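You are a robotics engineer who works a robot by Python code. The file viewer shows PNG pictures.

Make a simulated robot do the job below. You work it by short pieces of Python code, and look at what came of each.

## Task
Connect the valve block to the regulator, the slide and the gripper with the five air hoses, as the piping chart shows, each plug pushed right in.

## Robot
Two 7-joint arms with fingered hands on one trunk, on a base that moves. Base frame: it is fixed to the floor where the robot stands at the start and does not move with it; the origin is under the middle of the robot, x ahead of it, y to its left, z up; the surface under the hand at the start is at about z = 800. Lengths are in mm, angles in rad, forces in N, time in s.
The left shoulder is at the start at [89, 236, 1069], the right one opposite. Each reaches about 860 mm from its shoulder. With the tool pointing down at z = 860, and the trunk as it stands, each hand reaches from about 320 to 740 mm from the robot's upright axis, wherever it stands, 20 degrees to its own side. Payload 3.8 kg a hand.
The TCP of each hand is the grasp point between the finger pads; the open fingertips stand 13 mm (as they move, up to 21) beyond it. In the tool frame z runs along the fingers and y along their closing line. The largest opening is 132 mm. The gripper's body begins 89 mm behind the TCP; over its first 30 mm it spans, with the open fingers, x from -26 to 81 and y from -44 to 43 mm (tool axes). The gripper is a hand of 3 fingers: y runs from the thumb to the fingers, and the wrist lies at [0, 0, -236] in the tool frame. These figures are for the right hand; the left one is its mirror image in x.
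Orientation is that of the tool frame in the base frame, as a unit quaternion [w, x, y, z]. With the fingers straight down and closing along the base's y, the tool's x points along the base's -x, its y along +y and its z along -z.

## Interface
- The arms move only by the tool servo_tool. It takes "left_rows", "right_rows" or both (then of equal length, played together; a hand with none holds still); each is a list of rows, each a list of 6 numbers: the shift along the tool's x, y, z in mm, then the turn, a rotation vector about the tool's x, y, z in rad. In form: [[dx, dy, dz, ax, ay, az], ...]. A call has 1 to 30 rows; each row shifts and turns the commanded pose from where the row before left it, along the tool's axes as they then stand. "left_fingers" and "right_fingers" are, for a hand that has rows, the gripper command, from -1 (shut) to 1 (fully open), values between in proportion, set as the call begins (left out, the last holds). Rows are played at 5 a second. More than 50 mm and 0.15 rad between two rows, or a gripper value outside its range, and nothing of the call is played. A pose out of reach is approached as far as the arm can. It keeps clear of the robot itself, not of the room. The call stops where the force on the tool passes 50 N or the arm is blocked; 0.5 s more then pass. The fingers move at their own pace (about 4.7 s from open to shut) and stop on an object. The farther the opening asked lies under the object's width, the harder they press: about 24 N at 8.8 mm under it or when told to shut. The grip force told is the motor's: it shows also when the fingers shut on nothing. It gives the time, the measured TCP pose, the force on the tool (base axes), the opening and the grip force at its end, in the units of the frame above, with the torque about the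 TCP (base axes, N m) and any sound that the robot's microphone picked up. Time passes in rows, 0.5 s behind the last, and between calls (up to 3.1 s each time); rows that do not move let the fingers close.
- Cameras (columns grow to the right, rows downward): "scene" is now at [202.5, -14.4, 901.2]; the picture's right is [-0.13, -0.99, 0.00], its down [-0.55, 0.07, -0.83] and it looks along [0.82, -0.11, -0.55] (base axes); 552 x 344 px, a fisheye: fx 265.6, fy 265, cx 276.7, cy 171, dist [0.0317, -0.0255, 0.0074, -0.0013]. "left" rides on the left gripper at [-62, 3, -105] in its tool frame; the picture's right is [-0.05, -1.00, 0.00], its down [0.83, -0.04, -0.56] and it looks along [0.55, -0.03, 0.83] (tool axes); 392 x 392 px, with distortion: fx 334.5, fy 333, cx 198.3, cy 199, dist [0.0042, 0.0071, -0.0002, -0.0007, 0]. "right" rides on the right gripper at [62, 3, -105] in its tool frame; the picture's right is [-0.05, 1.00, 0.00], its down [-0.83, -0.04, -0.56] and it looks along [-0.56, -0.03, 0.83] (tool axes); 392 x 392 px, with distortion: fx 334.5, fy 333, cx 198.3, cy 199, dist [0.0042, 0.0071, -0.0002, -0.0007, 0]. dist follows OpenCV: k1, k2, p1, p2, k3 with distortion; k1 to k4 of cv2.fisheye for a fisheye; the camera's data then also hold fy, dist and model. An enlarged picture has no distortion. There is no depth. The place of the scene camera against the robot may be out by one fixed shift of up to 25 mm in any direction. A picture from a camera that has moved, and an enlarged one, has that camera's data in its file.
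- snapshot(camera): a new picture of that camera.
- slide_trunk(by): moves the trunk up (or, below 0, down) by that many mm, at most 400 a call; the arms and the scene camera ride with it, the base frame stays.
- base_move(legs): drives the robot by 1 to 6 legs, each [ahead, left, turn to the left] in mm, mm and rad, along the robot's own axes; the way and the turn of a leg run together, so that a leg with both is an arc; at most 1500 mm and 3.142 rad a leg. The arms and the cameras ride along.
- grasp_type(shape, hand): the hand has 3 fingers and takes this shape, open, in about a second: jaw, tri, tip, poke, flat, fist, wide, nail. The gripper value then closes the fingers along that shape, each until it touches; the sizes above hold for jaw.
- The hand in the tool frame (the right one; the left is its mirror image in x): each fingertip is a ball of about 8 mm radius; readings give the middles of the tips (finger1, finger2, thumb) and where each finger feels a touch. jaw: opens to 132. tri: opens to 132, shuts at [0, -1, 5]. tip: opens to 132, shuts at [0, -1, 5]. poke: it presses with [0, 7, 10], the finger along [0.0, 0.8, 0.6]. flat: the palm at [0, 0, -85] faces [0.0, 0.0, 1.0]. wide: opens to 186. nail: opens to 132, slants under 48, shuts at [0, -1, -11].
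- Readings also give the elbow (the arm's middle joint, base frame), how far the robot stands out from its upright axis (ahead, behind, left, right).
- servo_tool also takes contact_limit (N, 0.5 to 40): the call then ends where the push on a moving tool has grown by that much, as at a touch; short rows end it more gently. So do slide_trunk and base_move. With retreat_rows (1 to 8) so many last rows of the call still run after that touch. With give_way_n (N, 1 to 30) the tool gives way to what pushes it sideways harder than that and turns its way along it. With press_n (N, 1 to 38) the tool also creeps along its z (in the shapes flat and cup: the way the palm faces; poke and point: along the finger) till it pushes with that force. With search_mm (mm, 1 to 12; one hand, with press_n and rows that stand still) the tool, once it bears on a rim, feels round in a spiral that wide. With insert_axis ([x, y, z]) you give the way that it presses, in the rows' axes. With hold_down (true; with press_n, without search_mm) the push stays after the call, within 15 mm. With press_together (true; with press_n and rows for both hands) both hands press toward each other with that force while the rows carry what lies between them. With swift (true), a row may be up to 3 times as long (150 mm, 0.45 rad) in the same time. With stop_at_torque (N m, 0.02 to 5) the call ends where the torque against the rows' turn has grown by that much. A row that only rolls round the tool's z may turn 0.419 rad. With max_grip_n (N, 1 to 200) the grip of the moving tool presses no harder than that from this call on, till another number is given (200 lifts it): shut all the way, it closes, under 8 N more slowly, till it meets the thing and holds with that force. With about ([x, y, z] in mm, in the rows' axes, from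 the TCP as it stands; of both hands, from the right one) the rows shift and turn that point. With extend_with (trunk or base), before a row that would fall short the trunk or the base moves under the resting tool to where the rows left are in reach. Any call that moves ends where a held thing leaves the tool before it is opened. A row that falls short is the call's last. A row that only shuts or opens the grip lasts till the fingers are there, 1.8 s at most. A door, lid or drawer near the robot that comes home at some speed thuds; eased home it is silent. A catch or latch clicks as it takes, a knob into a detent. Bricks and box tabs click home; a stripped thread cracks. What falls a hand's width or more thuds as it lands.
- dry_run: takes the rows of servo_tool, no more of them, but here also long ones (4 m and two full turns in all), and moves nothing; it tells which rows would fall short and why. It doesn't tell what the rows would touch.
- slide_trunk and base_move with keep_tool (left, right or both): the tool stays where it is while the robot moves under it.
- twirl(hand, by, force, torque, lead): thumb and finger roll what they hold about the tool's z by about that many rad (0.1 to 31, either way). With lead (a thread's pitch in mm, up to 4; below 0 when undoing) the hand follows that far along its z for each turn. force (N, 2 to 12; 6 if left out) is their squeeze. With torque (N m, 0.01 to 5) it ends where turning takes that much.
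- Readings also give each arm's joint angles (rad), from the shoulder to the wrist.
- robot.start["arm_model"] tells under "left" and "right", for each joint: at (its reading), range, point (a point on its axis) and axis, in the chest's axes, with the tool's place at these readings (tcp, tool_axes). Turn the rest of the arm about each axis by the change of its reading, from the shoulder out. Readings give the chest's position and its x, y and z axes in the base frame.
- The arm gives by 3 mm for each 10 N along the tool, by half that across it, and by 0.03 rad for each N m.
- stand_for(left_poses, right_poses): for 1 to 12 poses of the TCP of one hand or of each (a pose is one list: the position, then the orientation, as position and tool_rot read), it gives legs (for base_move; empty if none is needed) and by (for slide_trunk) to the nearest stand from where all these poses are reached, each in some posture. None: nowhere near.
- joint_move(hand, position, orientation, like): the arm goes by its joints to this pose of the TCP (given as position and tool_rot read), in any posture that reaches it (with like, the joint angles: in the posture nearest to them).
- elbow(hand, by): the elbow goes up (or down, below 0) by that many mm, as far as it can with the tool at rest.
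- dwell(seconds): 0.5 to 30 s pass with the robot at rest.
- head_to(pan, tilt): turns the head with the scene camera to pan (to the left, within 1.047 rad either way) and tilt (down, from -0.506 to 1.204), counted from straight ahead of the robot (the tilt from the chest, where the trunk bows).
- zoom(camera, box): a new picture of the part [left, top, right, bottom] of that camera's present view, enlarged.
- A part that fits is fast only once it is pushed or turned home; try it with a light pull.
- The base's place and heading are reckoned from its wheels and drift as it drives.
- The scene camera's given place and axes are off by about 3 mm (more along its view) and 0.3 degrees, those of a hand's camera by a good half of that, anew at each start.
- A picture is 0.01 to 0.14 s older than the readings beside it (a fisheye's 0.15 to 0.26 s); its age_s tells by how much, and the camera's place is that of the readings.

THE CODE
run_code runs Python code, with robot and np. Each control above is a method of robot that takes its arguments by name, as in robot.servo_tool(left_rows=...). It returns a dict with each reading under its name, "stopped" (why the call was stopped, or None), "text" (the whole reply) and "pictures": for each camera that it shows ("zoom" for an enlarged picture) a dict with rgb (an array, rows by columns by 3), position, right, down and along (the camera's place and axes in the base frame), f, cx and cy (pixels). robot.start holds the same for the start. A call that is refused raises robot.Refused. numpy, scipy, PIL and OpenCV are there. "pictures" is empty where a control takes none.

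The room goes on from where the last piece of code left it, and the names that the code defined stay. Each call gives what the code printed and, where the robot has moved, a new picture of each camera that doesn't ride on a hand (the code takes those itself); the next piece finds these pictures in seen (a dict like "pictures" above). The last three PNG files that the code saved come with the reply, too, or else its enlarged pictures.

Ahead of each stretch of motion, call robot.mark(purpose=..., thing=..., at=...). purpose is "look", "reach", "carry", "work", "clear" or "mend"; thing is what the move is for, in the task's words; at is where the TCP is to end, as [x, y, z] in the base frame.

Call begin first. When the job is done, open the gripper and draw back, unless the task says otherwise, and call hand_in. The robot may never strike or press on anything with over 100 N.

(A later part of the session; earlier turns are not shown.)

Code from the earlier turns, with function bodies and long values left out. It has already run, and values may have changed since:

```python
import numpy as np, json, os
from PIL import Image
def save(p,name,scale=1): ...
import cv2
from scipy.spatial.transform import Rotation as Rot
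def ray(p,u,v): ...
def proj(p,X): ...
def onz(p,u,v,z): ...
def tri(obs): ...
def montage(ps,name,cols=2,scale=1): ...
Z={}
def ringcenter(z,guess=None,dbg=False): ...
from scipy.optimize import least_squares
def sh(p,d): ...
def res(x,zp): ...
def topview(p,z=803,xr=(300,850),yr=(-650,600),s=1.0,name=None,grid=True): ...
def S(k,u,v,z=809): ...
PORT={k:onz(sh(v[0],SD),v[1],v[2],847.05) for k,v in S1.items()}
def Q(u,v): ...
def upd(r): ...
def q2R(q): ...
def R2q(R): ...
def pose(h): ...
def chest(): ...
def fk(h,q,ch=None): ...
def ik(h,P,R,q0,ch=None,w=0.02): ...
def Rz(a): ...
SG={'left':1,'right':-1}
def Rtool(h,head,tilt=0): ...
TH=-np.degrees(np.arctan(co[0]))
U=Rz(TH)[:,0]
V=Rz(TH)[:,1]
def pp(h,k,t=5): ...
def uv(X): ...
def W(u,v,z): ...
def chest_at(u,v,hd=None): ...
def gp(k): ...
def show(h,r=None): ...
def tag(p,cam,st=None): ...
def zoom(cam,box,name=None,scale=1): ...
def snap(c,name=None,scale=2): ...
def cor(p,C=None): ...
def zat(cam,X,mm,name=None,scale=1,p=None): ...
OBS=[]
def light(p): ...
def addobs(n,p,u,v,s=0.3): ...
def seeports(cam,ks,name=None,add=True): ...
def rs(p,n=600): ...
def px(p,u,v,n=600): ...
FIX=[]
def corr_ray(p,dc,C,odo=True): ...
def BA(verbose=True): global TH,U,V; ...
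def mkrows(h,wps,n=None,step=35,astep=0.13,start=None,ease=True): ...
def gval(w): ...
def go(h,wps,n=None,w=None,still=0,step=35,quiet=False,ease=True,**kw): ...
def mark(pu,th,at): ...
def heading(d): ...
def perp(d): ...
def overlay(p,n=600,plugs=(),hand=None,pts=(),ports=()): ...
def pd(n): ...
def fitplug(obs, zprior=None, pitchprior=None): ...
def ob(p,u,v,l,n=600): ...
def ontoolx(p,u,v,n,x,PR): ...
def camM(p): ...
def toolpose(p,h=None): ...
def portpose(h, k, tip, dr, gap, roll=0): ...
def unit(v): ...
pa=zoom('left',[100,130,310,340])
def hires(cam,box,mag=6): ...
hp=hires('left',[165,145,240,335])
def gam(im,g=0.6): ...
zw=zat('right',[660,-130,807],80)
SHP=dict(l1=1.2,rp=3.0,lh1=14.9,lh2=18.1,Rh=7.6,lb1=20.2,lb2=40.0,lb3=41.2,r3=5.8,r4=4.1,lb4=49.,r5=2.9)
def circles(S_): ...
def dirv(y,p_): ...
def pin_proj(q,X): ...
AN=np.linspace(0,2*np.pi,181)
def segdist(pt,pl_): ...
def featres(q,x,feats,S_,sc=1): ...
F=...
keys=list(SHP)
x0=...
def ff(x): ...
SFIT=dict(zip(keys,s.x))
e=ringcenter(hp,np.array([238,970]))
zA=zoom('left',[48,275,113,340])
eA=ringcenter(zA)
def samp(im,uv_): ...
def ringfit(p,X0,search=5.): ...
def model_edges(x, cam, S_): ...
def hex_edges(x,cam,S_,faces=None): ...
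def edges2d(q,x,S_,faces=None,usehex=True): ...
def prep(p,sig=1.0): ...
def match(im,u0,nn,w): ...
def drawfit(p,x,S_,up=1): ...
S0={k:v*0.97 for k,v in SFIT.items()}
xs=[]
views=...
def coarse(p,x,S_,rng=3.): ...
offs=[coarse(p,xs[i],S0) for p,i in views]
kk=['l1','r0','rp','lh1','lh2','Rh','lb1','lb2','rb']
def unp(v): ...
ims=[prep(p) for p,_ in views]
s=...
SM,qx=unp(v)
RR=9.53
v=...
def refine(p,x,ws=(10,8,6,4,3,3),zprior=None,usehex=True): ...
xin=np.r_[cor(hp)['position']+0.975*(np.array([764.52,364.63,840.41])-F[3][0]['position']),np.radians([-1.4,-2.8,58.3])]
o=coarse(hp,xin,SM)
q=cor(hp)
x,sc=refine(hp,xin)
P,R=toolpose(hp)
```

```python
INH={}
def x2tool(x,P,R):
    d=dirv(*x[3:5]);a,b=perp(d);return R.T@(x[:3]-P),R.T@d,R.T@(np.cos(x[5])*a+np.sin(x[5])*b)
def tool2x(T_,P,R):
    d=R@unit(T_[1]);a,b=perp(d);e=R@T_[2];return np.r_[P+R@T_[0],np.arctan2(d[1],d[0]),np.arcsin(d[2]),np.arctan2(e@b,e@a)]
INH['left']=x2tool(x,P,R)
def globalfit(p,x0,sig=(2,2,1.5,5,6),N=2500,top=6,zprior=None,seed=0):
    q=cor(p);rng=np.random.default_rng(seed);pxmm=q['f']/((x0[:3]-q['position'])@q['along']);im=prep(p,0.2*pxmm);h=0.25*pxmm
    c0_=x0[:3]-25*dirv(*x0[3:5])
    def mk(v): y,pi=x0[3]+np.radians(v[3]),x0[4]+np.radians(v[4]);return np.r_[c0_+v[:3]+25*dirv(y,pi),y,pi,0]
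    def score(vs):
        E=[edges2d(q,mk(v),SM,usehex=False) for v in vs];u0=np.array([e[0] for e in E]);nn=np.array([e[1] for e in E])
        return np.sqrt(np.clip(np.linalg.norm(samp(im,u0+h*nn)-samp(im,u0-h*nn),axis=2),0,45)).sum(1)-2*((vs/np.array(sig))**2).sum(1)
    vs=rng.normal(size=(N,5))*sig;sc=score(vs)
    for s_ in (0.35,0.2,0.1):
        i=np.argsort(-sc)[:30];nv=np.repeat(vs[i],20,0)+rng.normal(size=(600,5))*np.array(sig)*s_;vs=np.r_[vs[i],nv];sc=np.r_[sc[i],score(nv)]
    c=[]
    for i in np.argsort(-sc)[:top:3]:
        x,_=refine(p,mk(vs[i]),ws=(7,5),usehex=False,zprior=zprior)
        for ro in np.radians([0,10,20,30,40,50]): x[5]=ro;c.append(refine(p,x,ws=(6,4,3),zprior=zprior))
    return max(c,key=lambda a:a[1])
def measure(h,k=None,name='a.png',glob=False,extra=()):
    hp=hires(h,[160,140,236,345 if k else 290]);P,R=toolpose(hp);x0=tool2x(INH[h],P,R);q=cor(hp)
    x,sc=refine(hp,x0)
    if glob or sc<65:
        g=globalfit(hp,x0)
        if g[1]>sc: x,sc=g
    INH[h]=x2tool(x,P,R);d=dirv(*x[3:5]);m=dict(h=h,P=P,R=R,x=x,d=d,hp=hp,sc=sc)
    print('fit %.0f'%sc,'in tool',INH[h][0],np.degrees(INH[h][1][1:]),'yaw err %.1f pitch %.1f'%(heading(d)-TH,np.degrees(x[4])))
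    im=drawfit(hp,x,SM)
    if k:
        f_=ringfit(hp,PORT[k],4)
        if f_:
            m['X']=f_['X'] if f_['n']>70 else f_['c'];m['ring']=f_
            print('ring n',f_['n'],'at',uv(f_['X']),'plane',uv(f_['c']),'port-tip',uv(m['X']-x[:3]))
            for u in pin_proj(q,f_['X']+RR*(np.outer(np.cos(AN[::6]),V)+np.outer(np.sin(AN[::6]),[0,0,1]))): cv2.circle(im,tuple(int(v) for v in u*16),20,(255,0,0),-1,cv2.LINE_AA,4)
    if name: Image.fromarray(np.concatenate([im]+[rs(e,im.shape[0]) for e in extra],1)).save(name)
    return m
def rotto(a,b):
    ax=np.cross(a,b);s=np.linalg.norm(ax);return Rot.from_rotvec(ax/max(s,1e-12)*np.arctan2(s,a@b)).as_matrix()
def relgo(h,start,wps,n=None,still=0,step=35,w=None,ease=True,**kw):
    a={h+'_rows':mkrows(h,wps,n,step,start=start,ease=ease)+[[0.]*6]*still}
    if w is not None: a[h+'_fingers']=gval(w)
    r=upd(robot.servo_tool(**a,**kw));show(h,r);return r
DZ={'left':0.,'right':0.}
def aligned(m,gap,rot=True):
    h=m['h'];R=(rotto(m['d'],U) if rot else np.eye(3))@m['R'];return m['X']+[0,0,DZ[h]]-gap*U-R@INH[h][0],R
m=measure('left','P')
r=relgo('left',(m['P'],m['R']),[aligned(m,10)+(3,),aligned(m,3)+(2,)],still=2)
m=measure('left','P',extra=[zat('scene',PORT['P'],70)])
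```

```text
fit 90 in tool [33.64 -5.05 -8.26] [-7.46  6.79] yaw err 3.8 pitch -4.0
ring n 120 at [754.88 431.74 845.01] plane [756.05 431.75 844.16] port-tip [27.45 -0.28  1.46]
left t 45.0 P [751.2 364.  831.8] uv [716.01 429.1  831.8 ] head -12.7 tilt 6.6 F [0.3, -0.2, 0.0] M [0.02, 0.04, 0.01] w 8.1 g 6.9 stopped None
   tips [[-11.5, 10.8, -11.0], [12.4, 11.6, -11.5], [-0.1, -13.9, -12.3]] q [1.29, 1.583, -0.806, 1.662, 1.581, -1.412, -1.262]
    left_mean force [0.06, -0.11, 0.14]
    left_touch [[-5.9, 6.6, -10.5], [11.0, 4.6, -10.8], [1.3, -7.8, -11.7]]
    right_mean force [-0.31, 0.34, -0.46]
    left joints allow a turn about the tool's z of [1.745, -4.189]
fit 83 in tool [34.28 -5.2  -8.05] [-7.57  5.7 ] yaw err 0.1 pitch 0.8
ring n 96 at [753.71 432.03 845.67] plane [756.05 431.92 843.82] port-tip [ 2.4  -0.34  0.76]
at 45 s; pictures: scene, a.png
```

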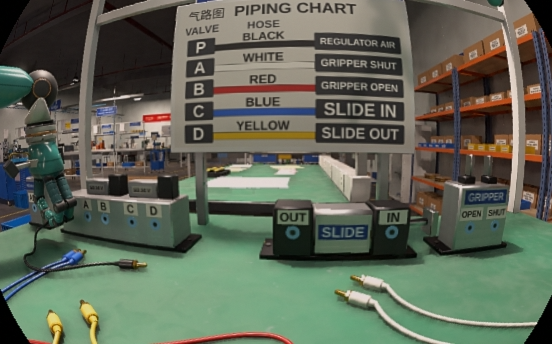

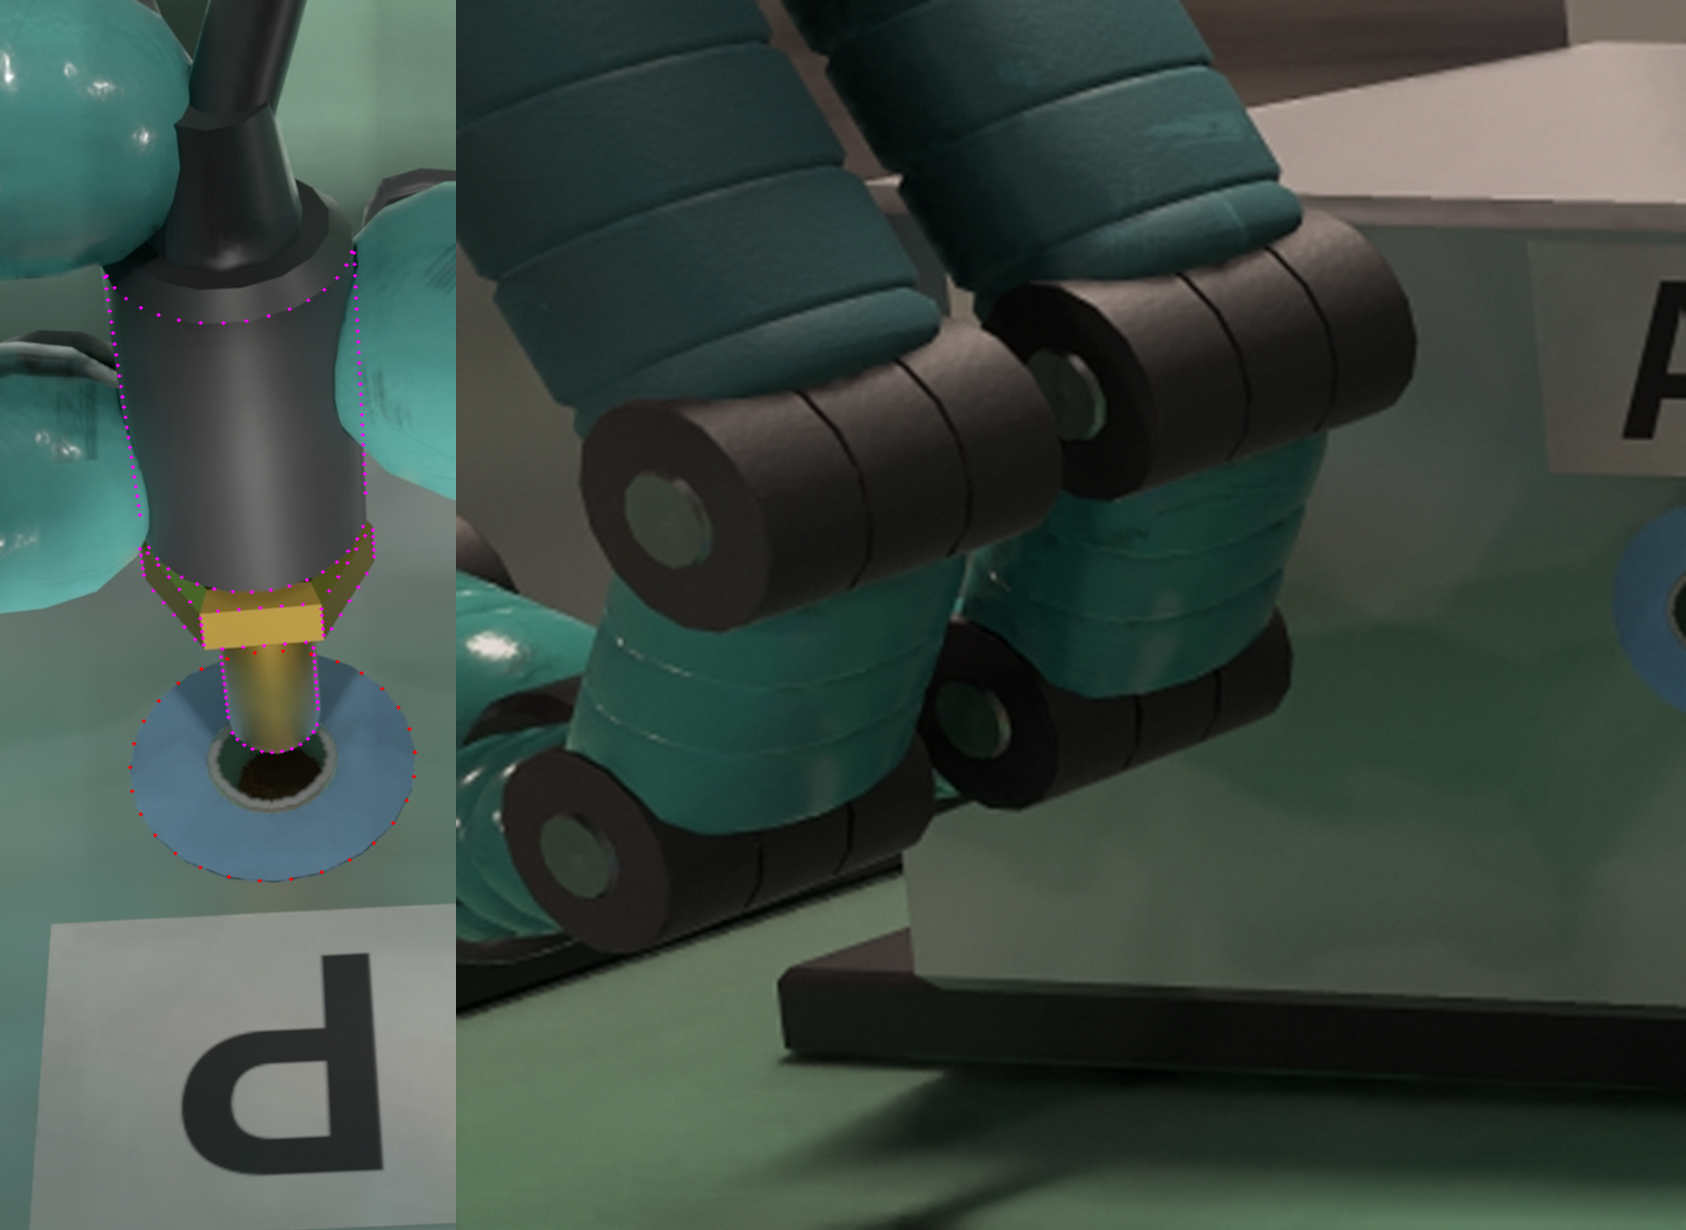

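```python
mark('work','black hose plug into valve port P',aligned(m,-14,False)[0])
r=relgo('left',(m['P'],m['R']),[aligned(m,1,False)+(1,),aligned(m,-9,False)+(5,)],still=2,ease=False,contact_limit=4)
m2=measure('left','P')
```

```text
left t 46.8 P [760.9 365.3 833.3] uv [725.56 431.25 833.3 ] head -12.7 tilt 6.6 F [2.5, 0.3, -0.6] M [-0.02, 0.0, 0.0] w 6.9 g 10.0 stopped stopped in row 7 (left hand): the force on the tool changed by as much as was asked; the commanded pose now lies on the row's line, as far along as the tool got
   tips [[-11.7, 9.0, -12.8], [12.4, 11.6, -11.5], [0.9, -13.1, -11.3]] q [1.307, 1.557, -0.806, 1.63, 1.571, -1.429, -1.272]
    left_touch [[-4.6, 7.1, -10.8], [10.4, 4.6, -10.8], [0.5, -7.2, -11.9]]
    left joints allow a turn about the tool's z of [1.745, -4.189]
    stopped in row 7 (left hand) the force on the tool changed by as much as was asked; the commanded pose now lies on the row's line, as far along as the tool got
fit 74 in tool [34.1  -5.44 -7.83] [-8.37  6.85] yaw err 0.9 pitch -0.3
ring n 73 at [755.07 431.43 843.9 ] plane [756.05 431.39 843.06] port-tip [-5.42 -0.13 -0.1 ]
at 47 s; pictures: scene, a.png
```

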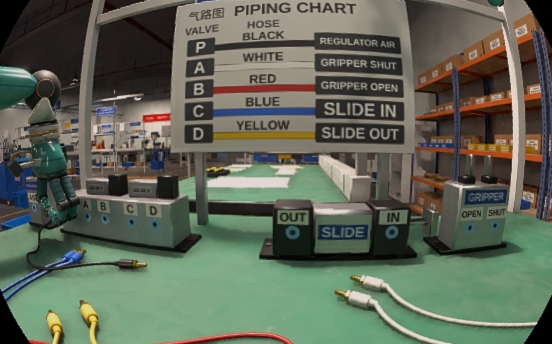

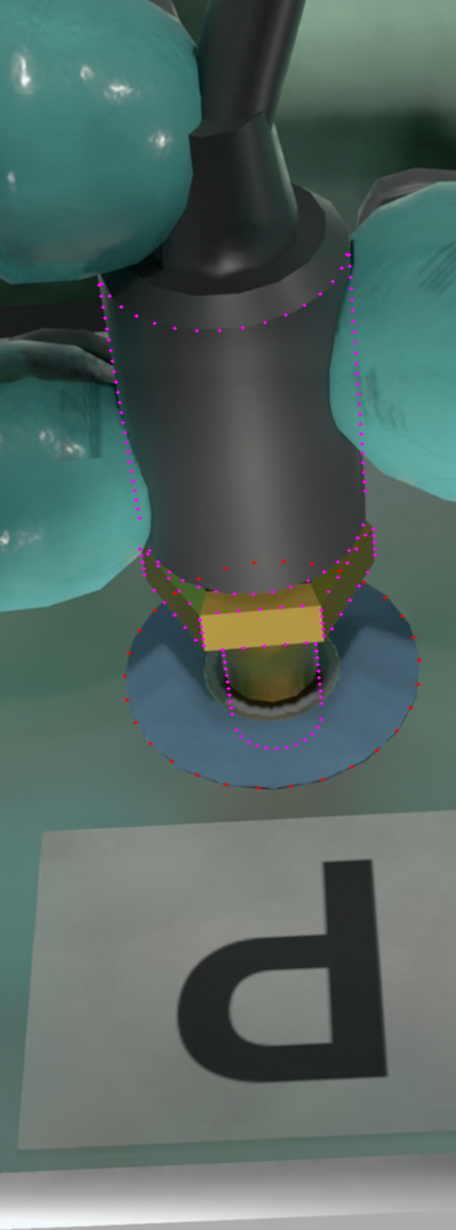

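```python
def push(h,dist,stepmm=1.5,still=2,**kw):
    R=pose(h)[1];n=max(1,int(round(abs(dist)/stepmm)));row=list(R.T@U*dist/n)+[0,0,0]
    r=upd(robot.servo_tool(**{h+'_rows':[row]*n+[[0.]*6]*still},**kw));show(h,r);return r
r=push('left',11,contact_limit=18)
m2=measure('left','P')
```

```text
left t 48.8 P [765.6 363.2 832.1] uv [730.42 429.58 832.1 ] head -12.6 tilt 6.4 F [-13.5, 0.3, 0.7] M [-0.04, -0.16, -0.02] w 6.2 g 9.8 stopped None
   tips [[-12.4, 9.1, -11.3], [12.4, 11.6, -11.5], [0.9, -13.1, -11.3]] q [1.319, 1.531, -0.81, 1.599, 1.56, -1.447, -1.285]
    left_mean force [-12.4, 0.39, 1.27]
    left_touch [[-6.7, 7.7, -10.4], [11.3, 4.7, -11.1], [1.1, -6.3, -11.7]]
    right_mean force [0.19, -0.01, -0.14]
    left joints allow a turn about the tool's z of [1.571, -4.189]
fit 74 in tool [33.24 -5.3  -9.32] [-8.94  4.46] yaw err 1.5 pitch 1.9
ring n 65 at [755.13 431.12 845.17] plane [756.05 431.08 844.35] port-tip [-7.46 -0.15 -1.32]
at 49 s; pictures: scene, a.png
```

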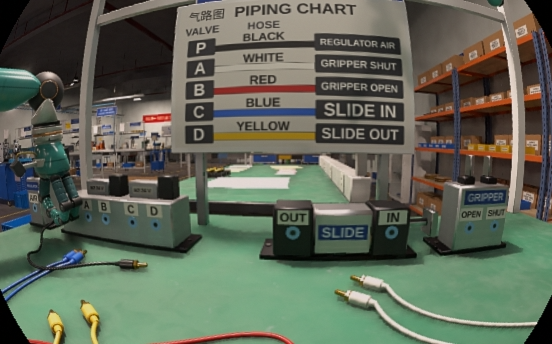

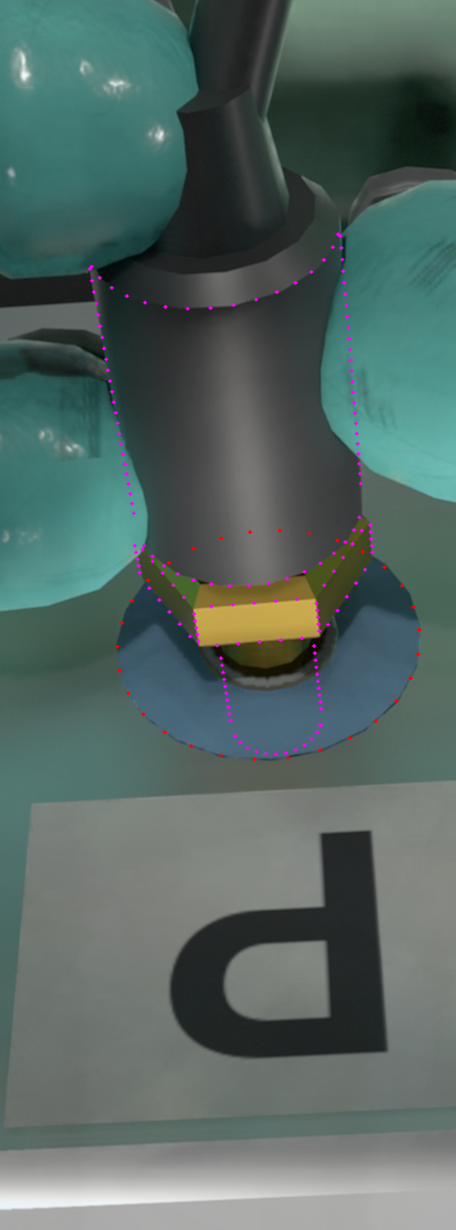

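```python
r=push('left',7.5,contact_limit=14,max_grip_n=16)
m2=measure('left','P')
```

```text
left t 50.4 P [769.3 364.3 832.2] uv [734.01 431.   832.2 ] head -12.7 tilt 6.3 F [-20.7, 1.7, 1.6] M [-0.05, -0.25, -0.05] w 5.7 g 16.1 stopped None
   tips [[-12.4, 9.1, -11.3], [12.4, 11.6, -11.5], [0.0, -11.9, -11.9]] q [1.333, 1.511, -0.812, 1.571, 1.552, -1.459, -1.297]
    left_mean force [-19.77, 0.44, 1.9]
    left_touch [[-5.9, 8.3, -11.3], [10.9, 6.3, -10.7], [1.6, -6.2, -12.0]]
    right_mean force [-0.09, 0.03, 0.41]
    left joints allow a turn about the tool's z of [1.571, -4.189]
    heard snap
fit 68 in tool [33.35 -4.71 -8.97] [-8.95  4.55] yaw err 1.4 pitch 1.6
ring n 52 at [753.79 431.53 845.09] plane [756.05 431.4  842.93] port-tip [-11.3   -0.36  -2.49]
at 50 s; pictures: scene, a.png
```

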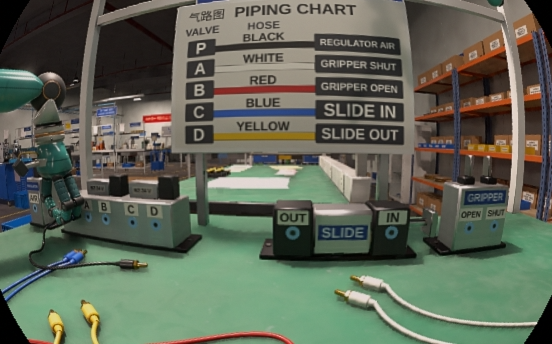

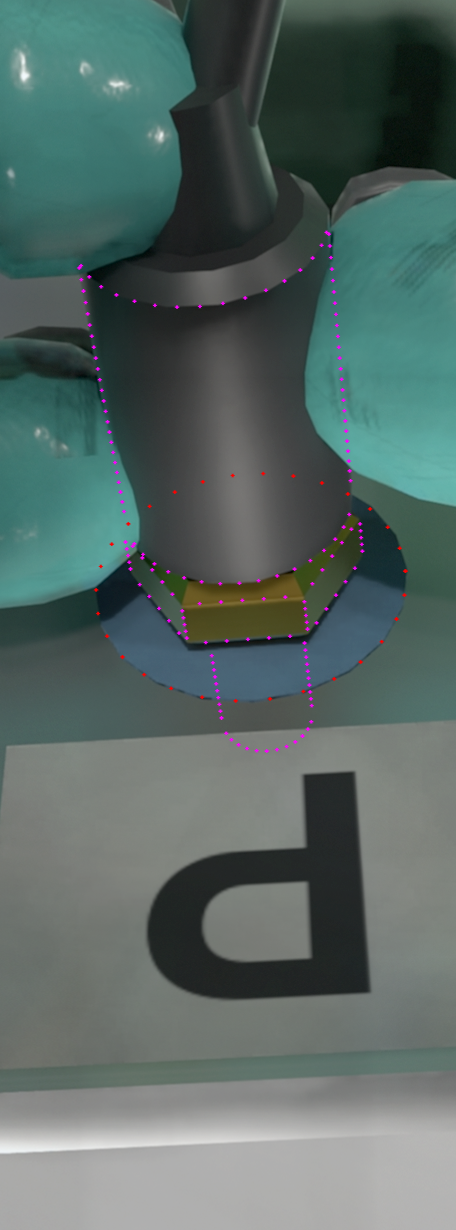

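```python
def depth(m):
    # pin depth with the plug taken to lie on the port's axis
    q=cor(m['hp']);o=q['position'];c=m['x'][:3]-15*m['d'];dr=m['ring']['c']-o;X=o+dr*(c[2]-o[2])/dr[2];return round(float(15+(c-X)@U),2)
print(depth(m2))
r=push('left',-11,stepmm=2.75,still=3)
m3=measure('left','P');print(depth(m3))
```

```text
13.47
left t 51.9 P [768.5 363.2 832.3] uv [733.31 429.83 832.3 ] head -12.7 tilt 6.6 F [3.2, 1.3, 1.6] M [-0.03, 0.03, 0.02] w 4.7 g 16.0 stopped None
   tips [[-12.3, 8.6, -11.4], [12.4, 11.6, -11.5], [0.0, -11.9, -11.9]] q [1.319, 1.529, -0.805, 1.593, 1.557, -1.445, -1.285]
    left_mean force [2.14, 1.64, 1.78]
    left_touch [[-5.1, 7.0, -10.9], [11.3, 5.4, -11.1], [0.4, -5.7, -11.6]]
    right_mean force [-0.15, 0.04, -0.01]
    left joints allow a turn about the tool's z of [1.571, -4.189]
fit 70 in tool [34.27 -5.26 -8.26] [-9.13  5.55] yaw err 1.8 pitch 1.0
ring n 53 at [755.33 431.6  844.44] plane [756.05 431.57 843.77] port-tip [-12.76  -0.28  -0.97]
13.52
at 52 s; pictures: scene, a.png
```

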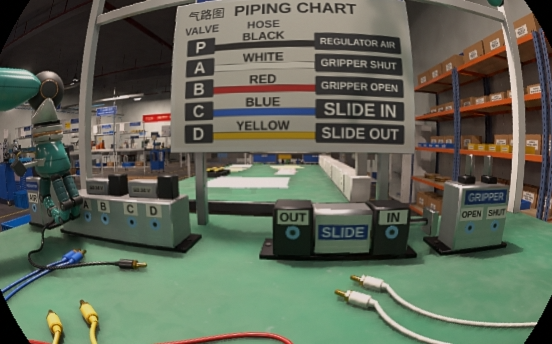

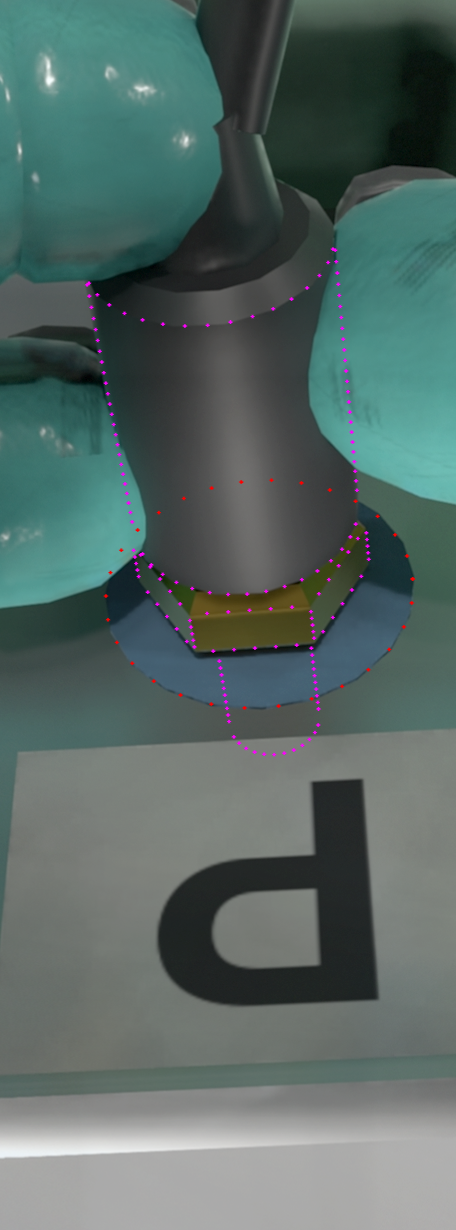

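```python
zb2=zoom('scene',[105,240,160,295]);zbl=zoom('scene',[45,230,100,285])
montage([rs(zb2),rs(zbl)],'a.png')
def overview(name='b.png',extra=(),xr=(350,850),yr=(-600,600),s=1.1):
    tl=[cor(snap('scene'))]+[cor(zoom('scene',b)) for b in ([0,200,140,340],[100,200,244,344],[220,200,364,344],[340,200,484,344],[410,200,552,342])]+[cor(e) for e in extra]
    return topview(tl,z=802.5,name=name,xr=xr,yr=yr,s=s)
overview();
```

```text
at 52 s; pictures: a.png, b.png
```

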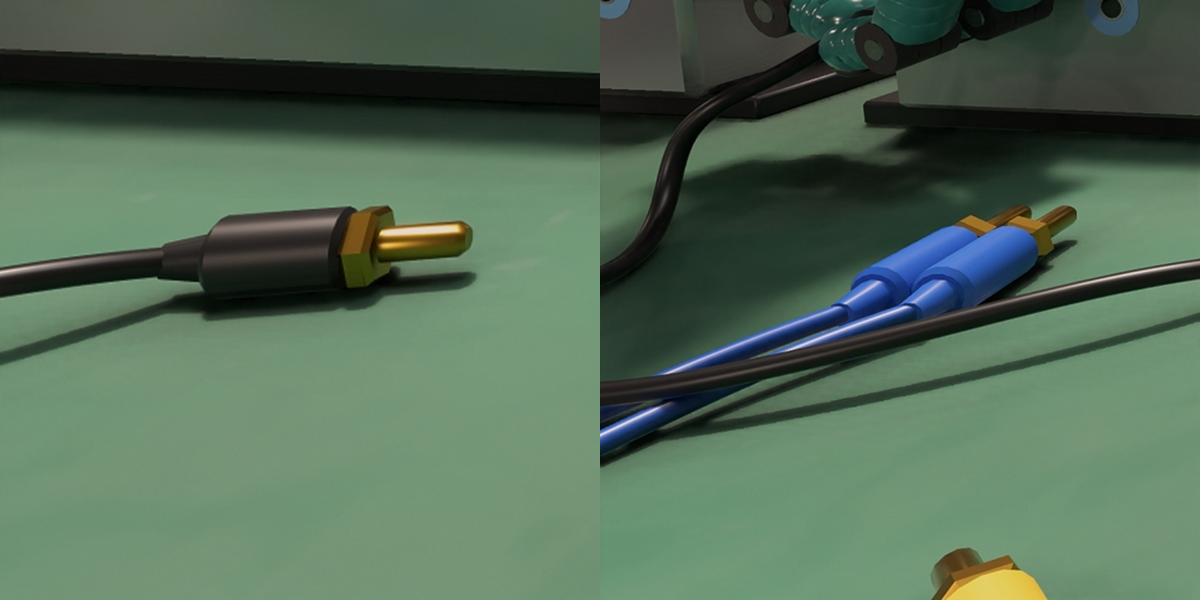

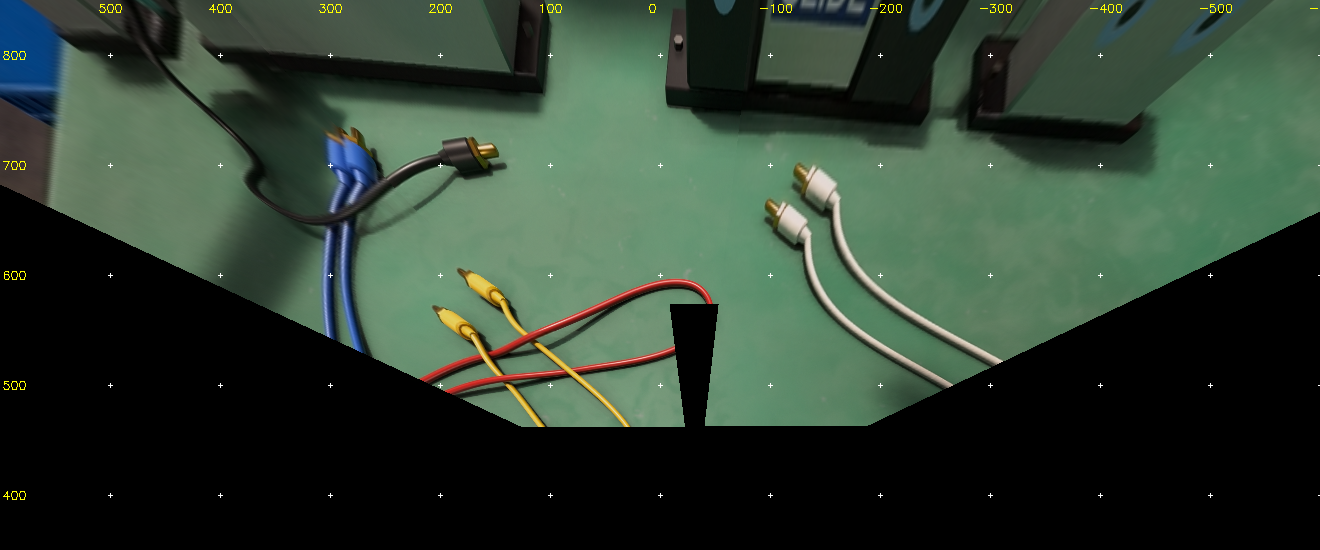

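```python
ZT=806.4
def ontable(p,tipuv,rearuv,l=49,n=600,sig=(2,2,1,6,3)):
    q=cor(p);t=onz(q,*px(p,*tipuv,n)[1:],ZT);b=onz(q,*px(p,*rearuv,n)[1:],ZT)
    return tablefit(p,np.r_[t,np.arctan2(*(t-b)[1::-1]),0,0],sig)
def tablefit(p,x0,sig=(2,2,1,6,3),zw=0.5):
    x,sc=globalfit(p,x0,sig=sig,zprior=lambda x:(x[2]-17*np.sin(x[4])-ZT)*zw)
    print('fit %.0f'%sc,'tip',x[:3],'uv',uv(x[:3]),'head,pitch',np.degrees(x[3:5]));return x
xb2=ontable(zb2,(468,238),(164,262))
xbR=ontable(zbl,(470,214),(312,308));xbL=ontable(zbl,(424,213),(243,311))
montage([drawfit(zb2,xb2,SM),drawfit(zbl,xbR,SM),drawfit(zbl,xbL,SM)],'a.png',cols=3)
def handpts(P,R,w=24):
    y=w/2+8;pts={}
    for nm,x_,s in (('f+',12,1),('f-',-12,1),('th',0,-1)):
        for j,(yy,zz,rr) in enumerate(((y,-11.3,8),(y+21,-19.5,9),(y+37,-47,10))): pts[nm+str(j)]=(P+R@np.array([x_,s*yy-1,zz]),rr)
    return pts
d=dirv(*xb2[3:5]);G=xb2[:3]-34*d;G[2]=797
for k,(X,rr) in handpts(G,Rtool('left',heading(d),0)).items(): print(k,uv(X),rr)
```

```text
fit 117 tip [704.59 142.91 807.51] uv [689.16 204.75 807.51] head,pitch [-80.19   0.08]
fit 126 tip [719.69 265.58 807.77] uv [693.34 328.28 807.77] head,pitch [ 7.95 -0.05]
fit 94 tip [729.7  287.16 802.85] uv [701.4  350.66 802.85] head,pitch [2.   0.34]
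f+0 [665.15 221.13 808.3 ] 8
f+1 [644.85 215.73 816.5 ] 9
f+2 [629.39 211.62 844.  ] 10
f-0 [658.98 244.32 808.3 ] 8
f-1 [638.69 238.93 816.5 ] 9
f-2 [623.22 234.81 844.  ] 10
th0 [700.72 243.   808.3 ] 8
th1 [721.02 248.4  816.5 ] 9
th2 [736.48 252.51 844.  ] 10
at 52 s; pictures: a.png
```

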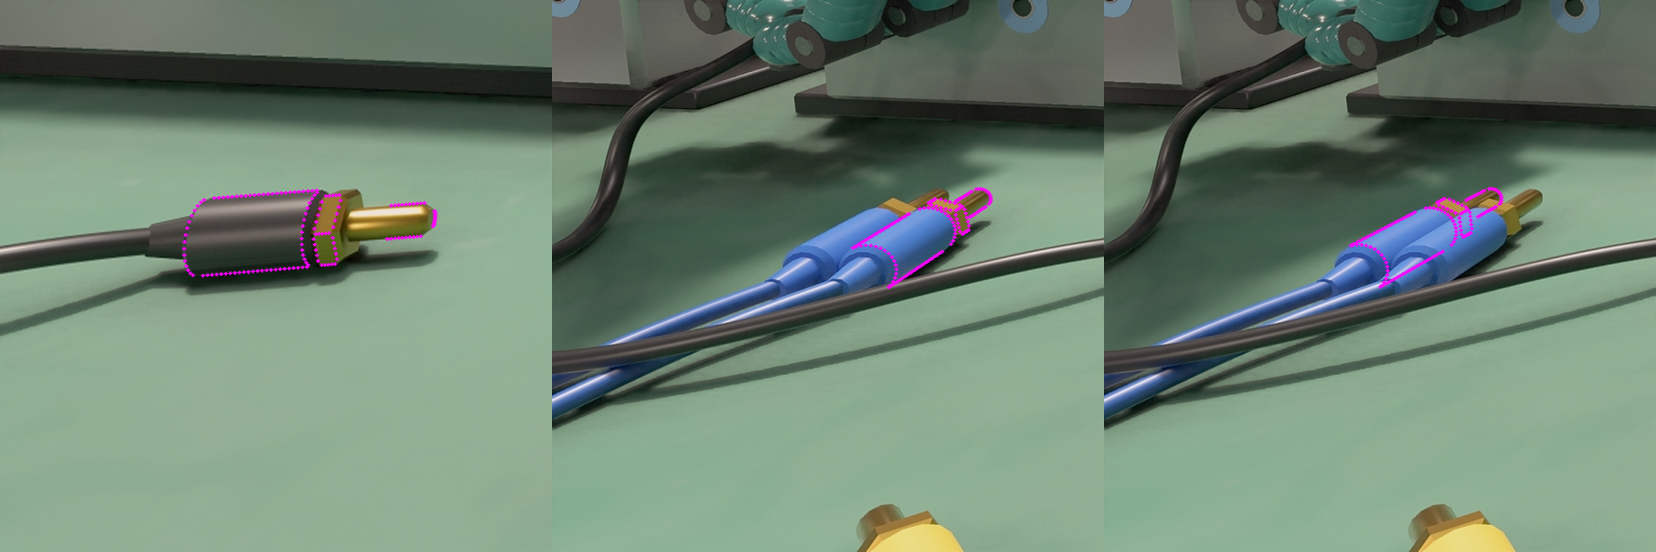

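```python
def campose(h): return toolpose(snap(h))
def grasp_pose(h,x,tilt=4,tipx=34.,yaw=0,z=797.7):
    d=dirv(*x[3:5]);R=Rtool(h,heading(d)+yaw,tilt);c=x[:3]-tipx*d
    G=c-R@np.array([0,-0.8,-10]);G[2]=z+12*np.sin(np.radians(abs(tilt)));return G,R
def release(h,thing,nxt,w=24,up=32,back=8):
    P,R=campose(h);A=P+[0,0,up]-back*U
    mark('clear',thing,A)
    rows=[[0.]*6]*3+mkrows(h,[(P+[0,0,14]-2*U,None,1.5),(A,None,1.3)],start=(P,R),ease=False)
    r=upd(robot.servo_tool(**{h+'_rows':rows,h+'_fingers':gval(w)}));show(h,r);return r
r=release('left','black hose plug',None)
G,RG=grasp_pose('left',xb2)
mark('reach','black hose second plug',G)
r=relgo('left',campose('left'),[(W(685,350,880),Rtool('left',-35,5)),(G+[0,0,50]-4*U,RG),(G+[0,0,20],RG,2)],still=1)
zh=zat('left',xb2[:3]-22*dirv(*xb2[3:5]),60);xg=tablefit(zh,xb2);P,R=toolpose(zh);print(x2tool(xg,P,R)[:2])
zP=zat('scene',PORT['P']-15*U,70)
montage([drawfit(zh,xg,SM,1.5),rs(zP,588),rs(snap('left'),588),rs(zat('scene',PORT['AIR']+[0,0,30],160),588)],'a.png')
```

```text
left t 54.1 P [758.5 363.  865.2] uv [723.37 428.75 865.2 ] head -12.7 tilt 6.6 F [-0.1, 0.3, -0.6] M [0.0, -0.02, -0.01] w 24.4 g 0.0 stopped None
   tips [[-12.1, 20.4, -10.8], [11.9, 19.6, -10.4], [0.0, -20.6, -11.7]] q [1.347, 1.573, -0.771, 1.63, 1.595, -1.503, -1.274]
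    left joints allow a turn about the tool's z of [1.571, -4.189]
left t 56.9 P [697.8 175.2 816.6] uv [679.54 236.31 816.6 ] head -80.3 tilt 3.9 F [-0.4, 0.7, -0.3] M [0.03, -0.01, -0.01] w 24.4 g 0.0 stopped None
   tips [[-12.1, 20.4, -10.8], [11.9, 19.6, -10.4], [0.0, -20.6, -11.7]] q [1.436, 1.267, -0.85, 1.925, 1.513, -1.59, -1.909]
    left joints allow a turn about the tool's z of [1.047, -4.887]
fit 91 tip [707.01 142.36 804.26] uv [691.63 204.42 804.26] head,pitch [-80.39   1.43]
(array([31.89, -3.86, 15.41]), array([1.  , 0.  , 0.05]))
at 57 s; pictures: scene, a.png
```

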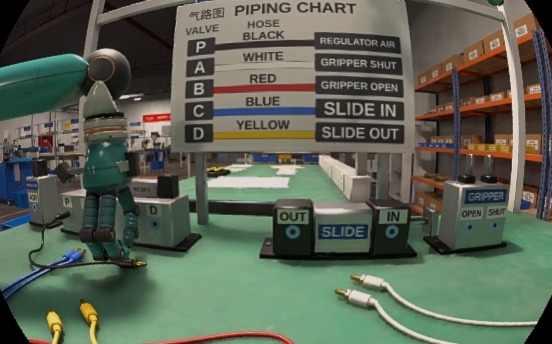

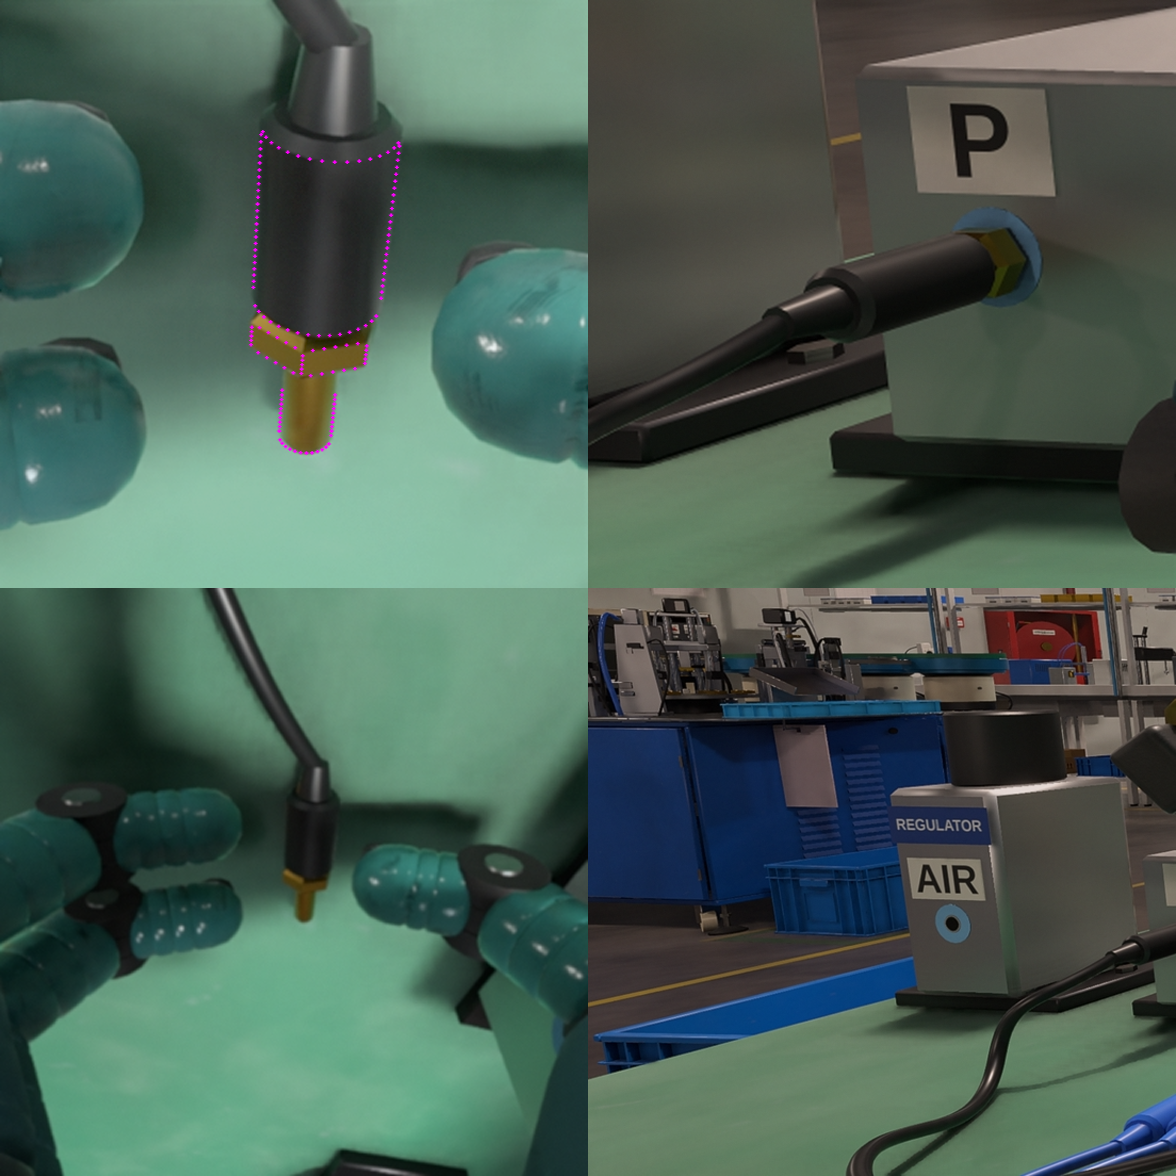

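```python
def hoverfit(h,x0,sig=(2,2,1,5,3)):
    p=cor(snap(h));d=dirv(*x0[3:5]);uu=proj(p,np.array([x0[:3]+6*d,x0[:3]-52*d]));lo=uu.min(0)-[30,12];hi=uu.max(0)+[30,12]
    zh=hires(h,[int(lo[0]),int(max(lo[1],3)),int(hi[0]),int(hi[1])]);xg=tablefit(zh,x0,sig,zw=3.);return zh,xg
def pick(h,zh,xg,tilt=4,tipx=34.,yaw=0,dy=0,w=None,lift=True,grip=6):
    P,R=toolpose(zh);G,RG=grasp_pose(h,xg,tilt,tipx,yaw);G=G+RG[:,1]*dy
    r=relgo(h,(P,R),[(G+[0,0,7],RG,2),(G+[0,0,-4],None,5)],ease=False,contact_limit=3,w=w)
    if r[h+'_position'][2]>G[2]+3: print('touched early');return False
    r=upd(robot.servo_tool(**{h+'_rows':[[0.]*6]*5,h+'_fingers':-1},max_grip_n=grip,press_n=3));show(h,r)
    INH[h]=(np.array([SG[h]*tipx,-1.,-9.5+tipx*np.radians(tilt)]),RG.T@dirv(*xg[3:5]),x2tool(xg,G,RG)[2])
    return True
zh,xg=hoverfit('left',xg);print(x2tool(xg,*toolpose(zh))[:2])
if pick('left',zh,xg):
    m=measure('left',glob=True,extra=[zoom('left',[110,80,310,280])])
```

```text
fit 76 tip [706.8  143.91 805.81] uv [691.28 205.94 805.81] head,pitch [-80.31   0.01]
(array([30.44, -3.9 , 13.75]), array([1.  , 0.  , 0.07]))
left t 58.9 P [700.4 176.6 796.5] uv [682.01 237.94 796.5 ] head -80.3 tilt 3.9 F [-0.4, 0.0, 1.4] M [0.03, 0.05, 0.01] w 24.4 g 0.0 stopped stopped in row 7 (left hand): the force on the tool changed by as much as was asked; the commanded pose now lies on the row's line, as far along as the tool got
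   tips [[-12.1, 20.4, -10.8], [11.9, 19.6, -10.4], [0.0, -20.6, -11.7]] q [1.403, 1.255, -0.866, 1.909, 1.477, -1.557, -1.927]
    left_touch [[-15.8, 15.1, -3.5], None, None]
    left joints allow a turn about the tool's z of [1.047, -5.061]
    stopped in row 7 (left hand) the force on the tool changed by as much as was asked; the commanded pose now lies on the row's line, as far along as the tool got
left t 60.9 P [700.8 176.5 796. ] uv [682.41 237.87 796.  ] head -80.3 tilt 3.9 F [-0.5, 0.5, 2.4] M [0.02, 0.03, -0.01] w 8.6 g 5.9 stopped None
   tips [[-12.0, 11.0, -12.1], [12.2, 11.1, -10.7], [-0.6, -14.4, -12.4]] q [1.401, 1.255, -0.866, 1.909, 1.477, -1.557, -1.929]
    left_mean force [-0.24, 0.14, 2.43]
    left_touch [[-8.7, 8.2, -7.3], [11.1, 4.5, -10.2], [0.7, -7.9, -10.6]]
    right_mean force [-0.21, 0.09, -0.19]
    left joints allow a turn about the tool's z of [1.047, -5.061]
fit 71 in tool [33.34 -3.24 -7.46] [-3.02  4.63] yaw err -72.0 pitch -0.7
at 61 s; pictures: scene, a.png
```

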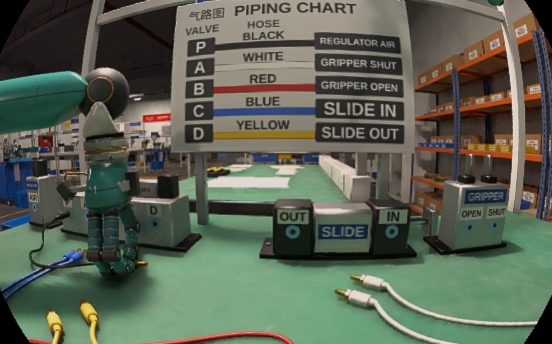

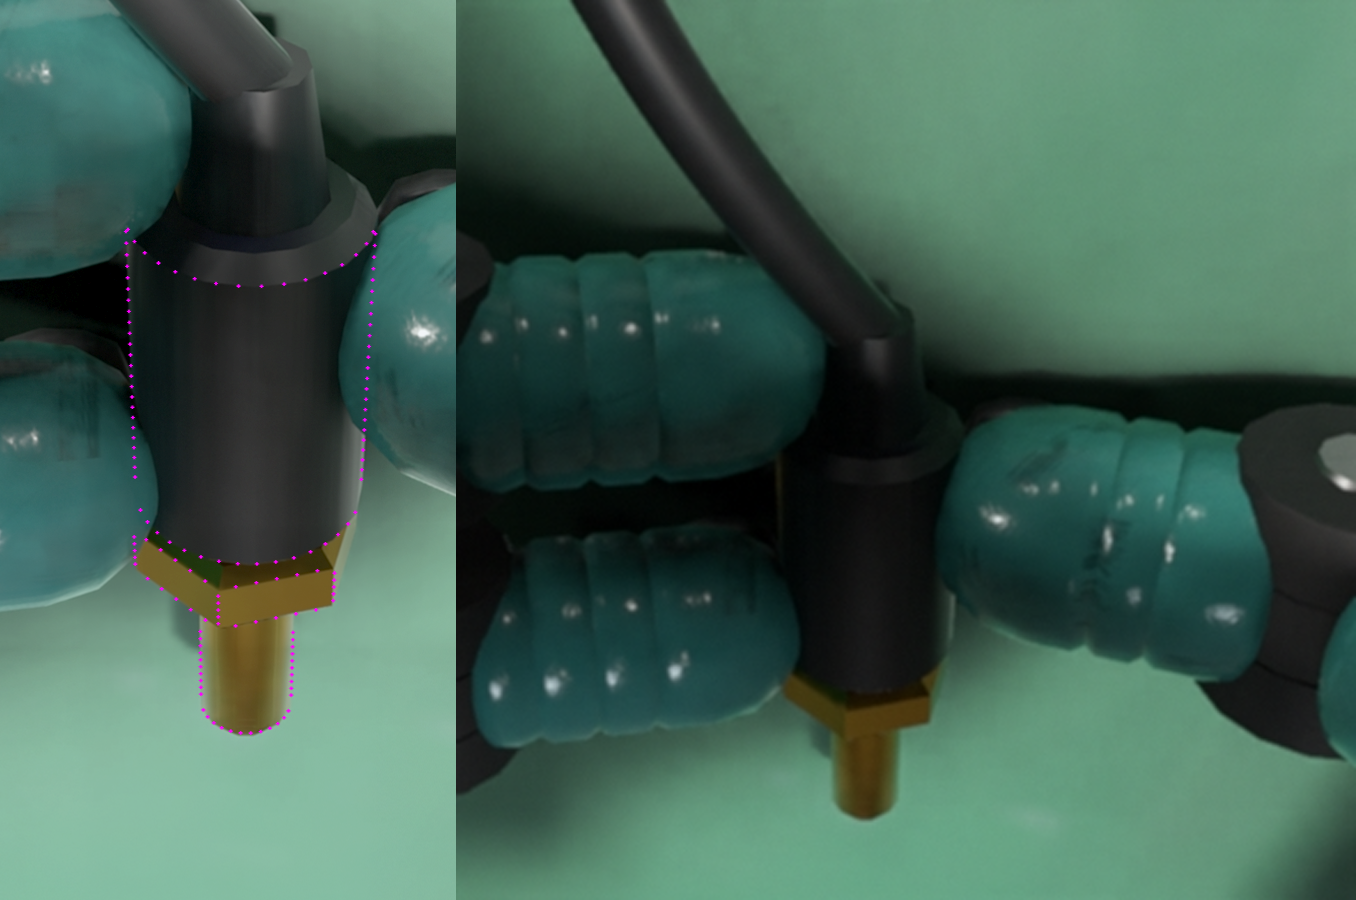

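```python
ZT=806.1
def lift(h,n=2,grip=9):
    R=pose(h)[1];up=R.T@np.array([0,0,1.])
    return [list(up*4)+[0,0,0]]+[list(up*8)+[0,0,0]]*n
def carry(h,wps,step=24,grip=9,lifted=False,still=1):
    P,R=campose(h);rows=[] if lifted else lift(h)
    rows+=mkrows(h,wps,step=step,start=(P+[0,0,0 if lifted else 20],R))+[[0.]*6]*still
    while rows:
        r=upd(robot.servo_tool(**{h+'_rows':rows[:30]},max_grip_n=grip));rows=rows[30:]
        if r['stopped']: break
    show(h,r);return r
Pp,Rp=portpose('left','AIR',INH['left'][0],INH['left'][1],18)
mark('carry','black hose second plug',Pp)
r=carry('left',[(W(662,245,870),Rtool('left',-75,4)),(W(595,310,930),Rtool('left',-45,4)),(W(570,440,905),Rtool('left',-10,4)),(W(630,548,860),Rp),(Pp,Rp,3.5)])
m=measure('left','AIR',extra=[snap('left')]);zoom('scene',[0,170,150,320],'b.png',1.5);
```

```text
left t 66.3 P [751.4 494.8 833.6] uv [704.63 559.4  833.6 ] head -8.5 tilt 4.6 F [-0.2, 0.3, 0.1] M [-0.03, 0.02, 0.01] w 6.7 g 6.4 stopped None
   tips [[-11.4, 10.0, -10.9], [11.2, 11.0, -10.7], [-0.6, -14.4, -12.4]] q [1.271, 1.669, -0.883, 1.326, 1.717, -1.388, -1.609]
    left_touch [[-5.7, 7.1, -10.1], [11.1, 4.6, -8.7], [-0.3, -7.9, -11.6]]
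    left joints allow a turn about the tool's z of [1.396, -4.538]
fit 76 in tool [34.23 -4.19 -5.43] [-4.95  4.84] yaw err 1.4 pitch -0.1
ring n 120 at [754.36 561.97 844.62] plane [755.77 561.98 843.54] port-tip [13.67 -0.8   2.55]
at 68 s; pictures: scene, a.png, b.png
```

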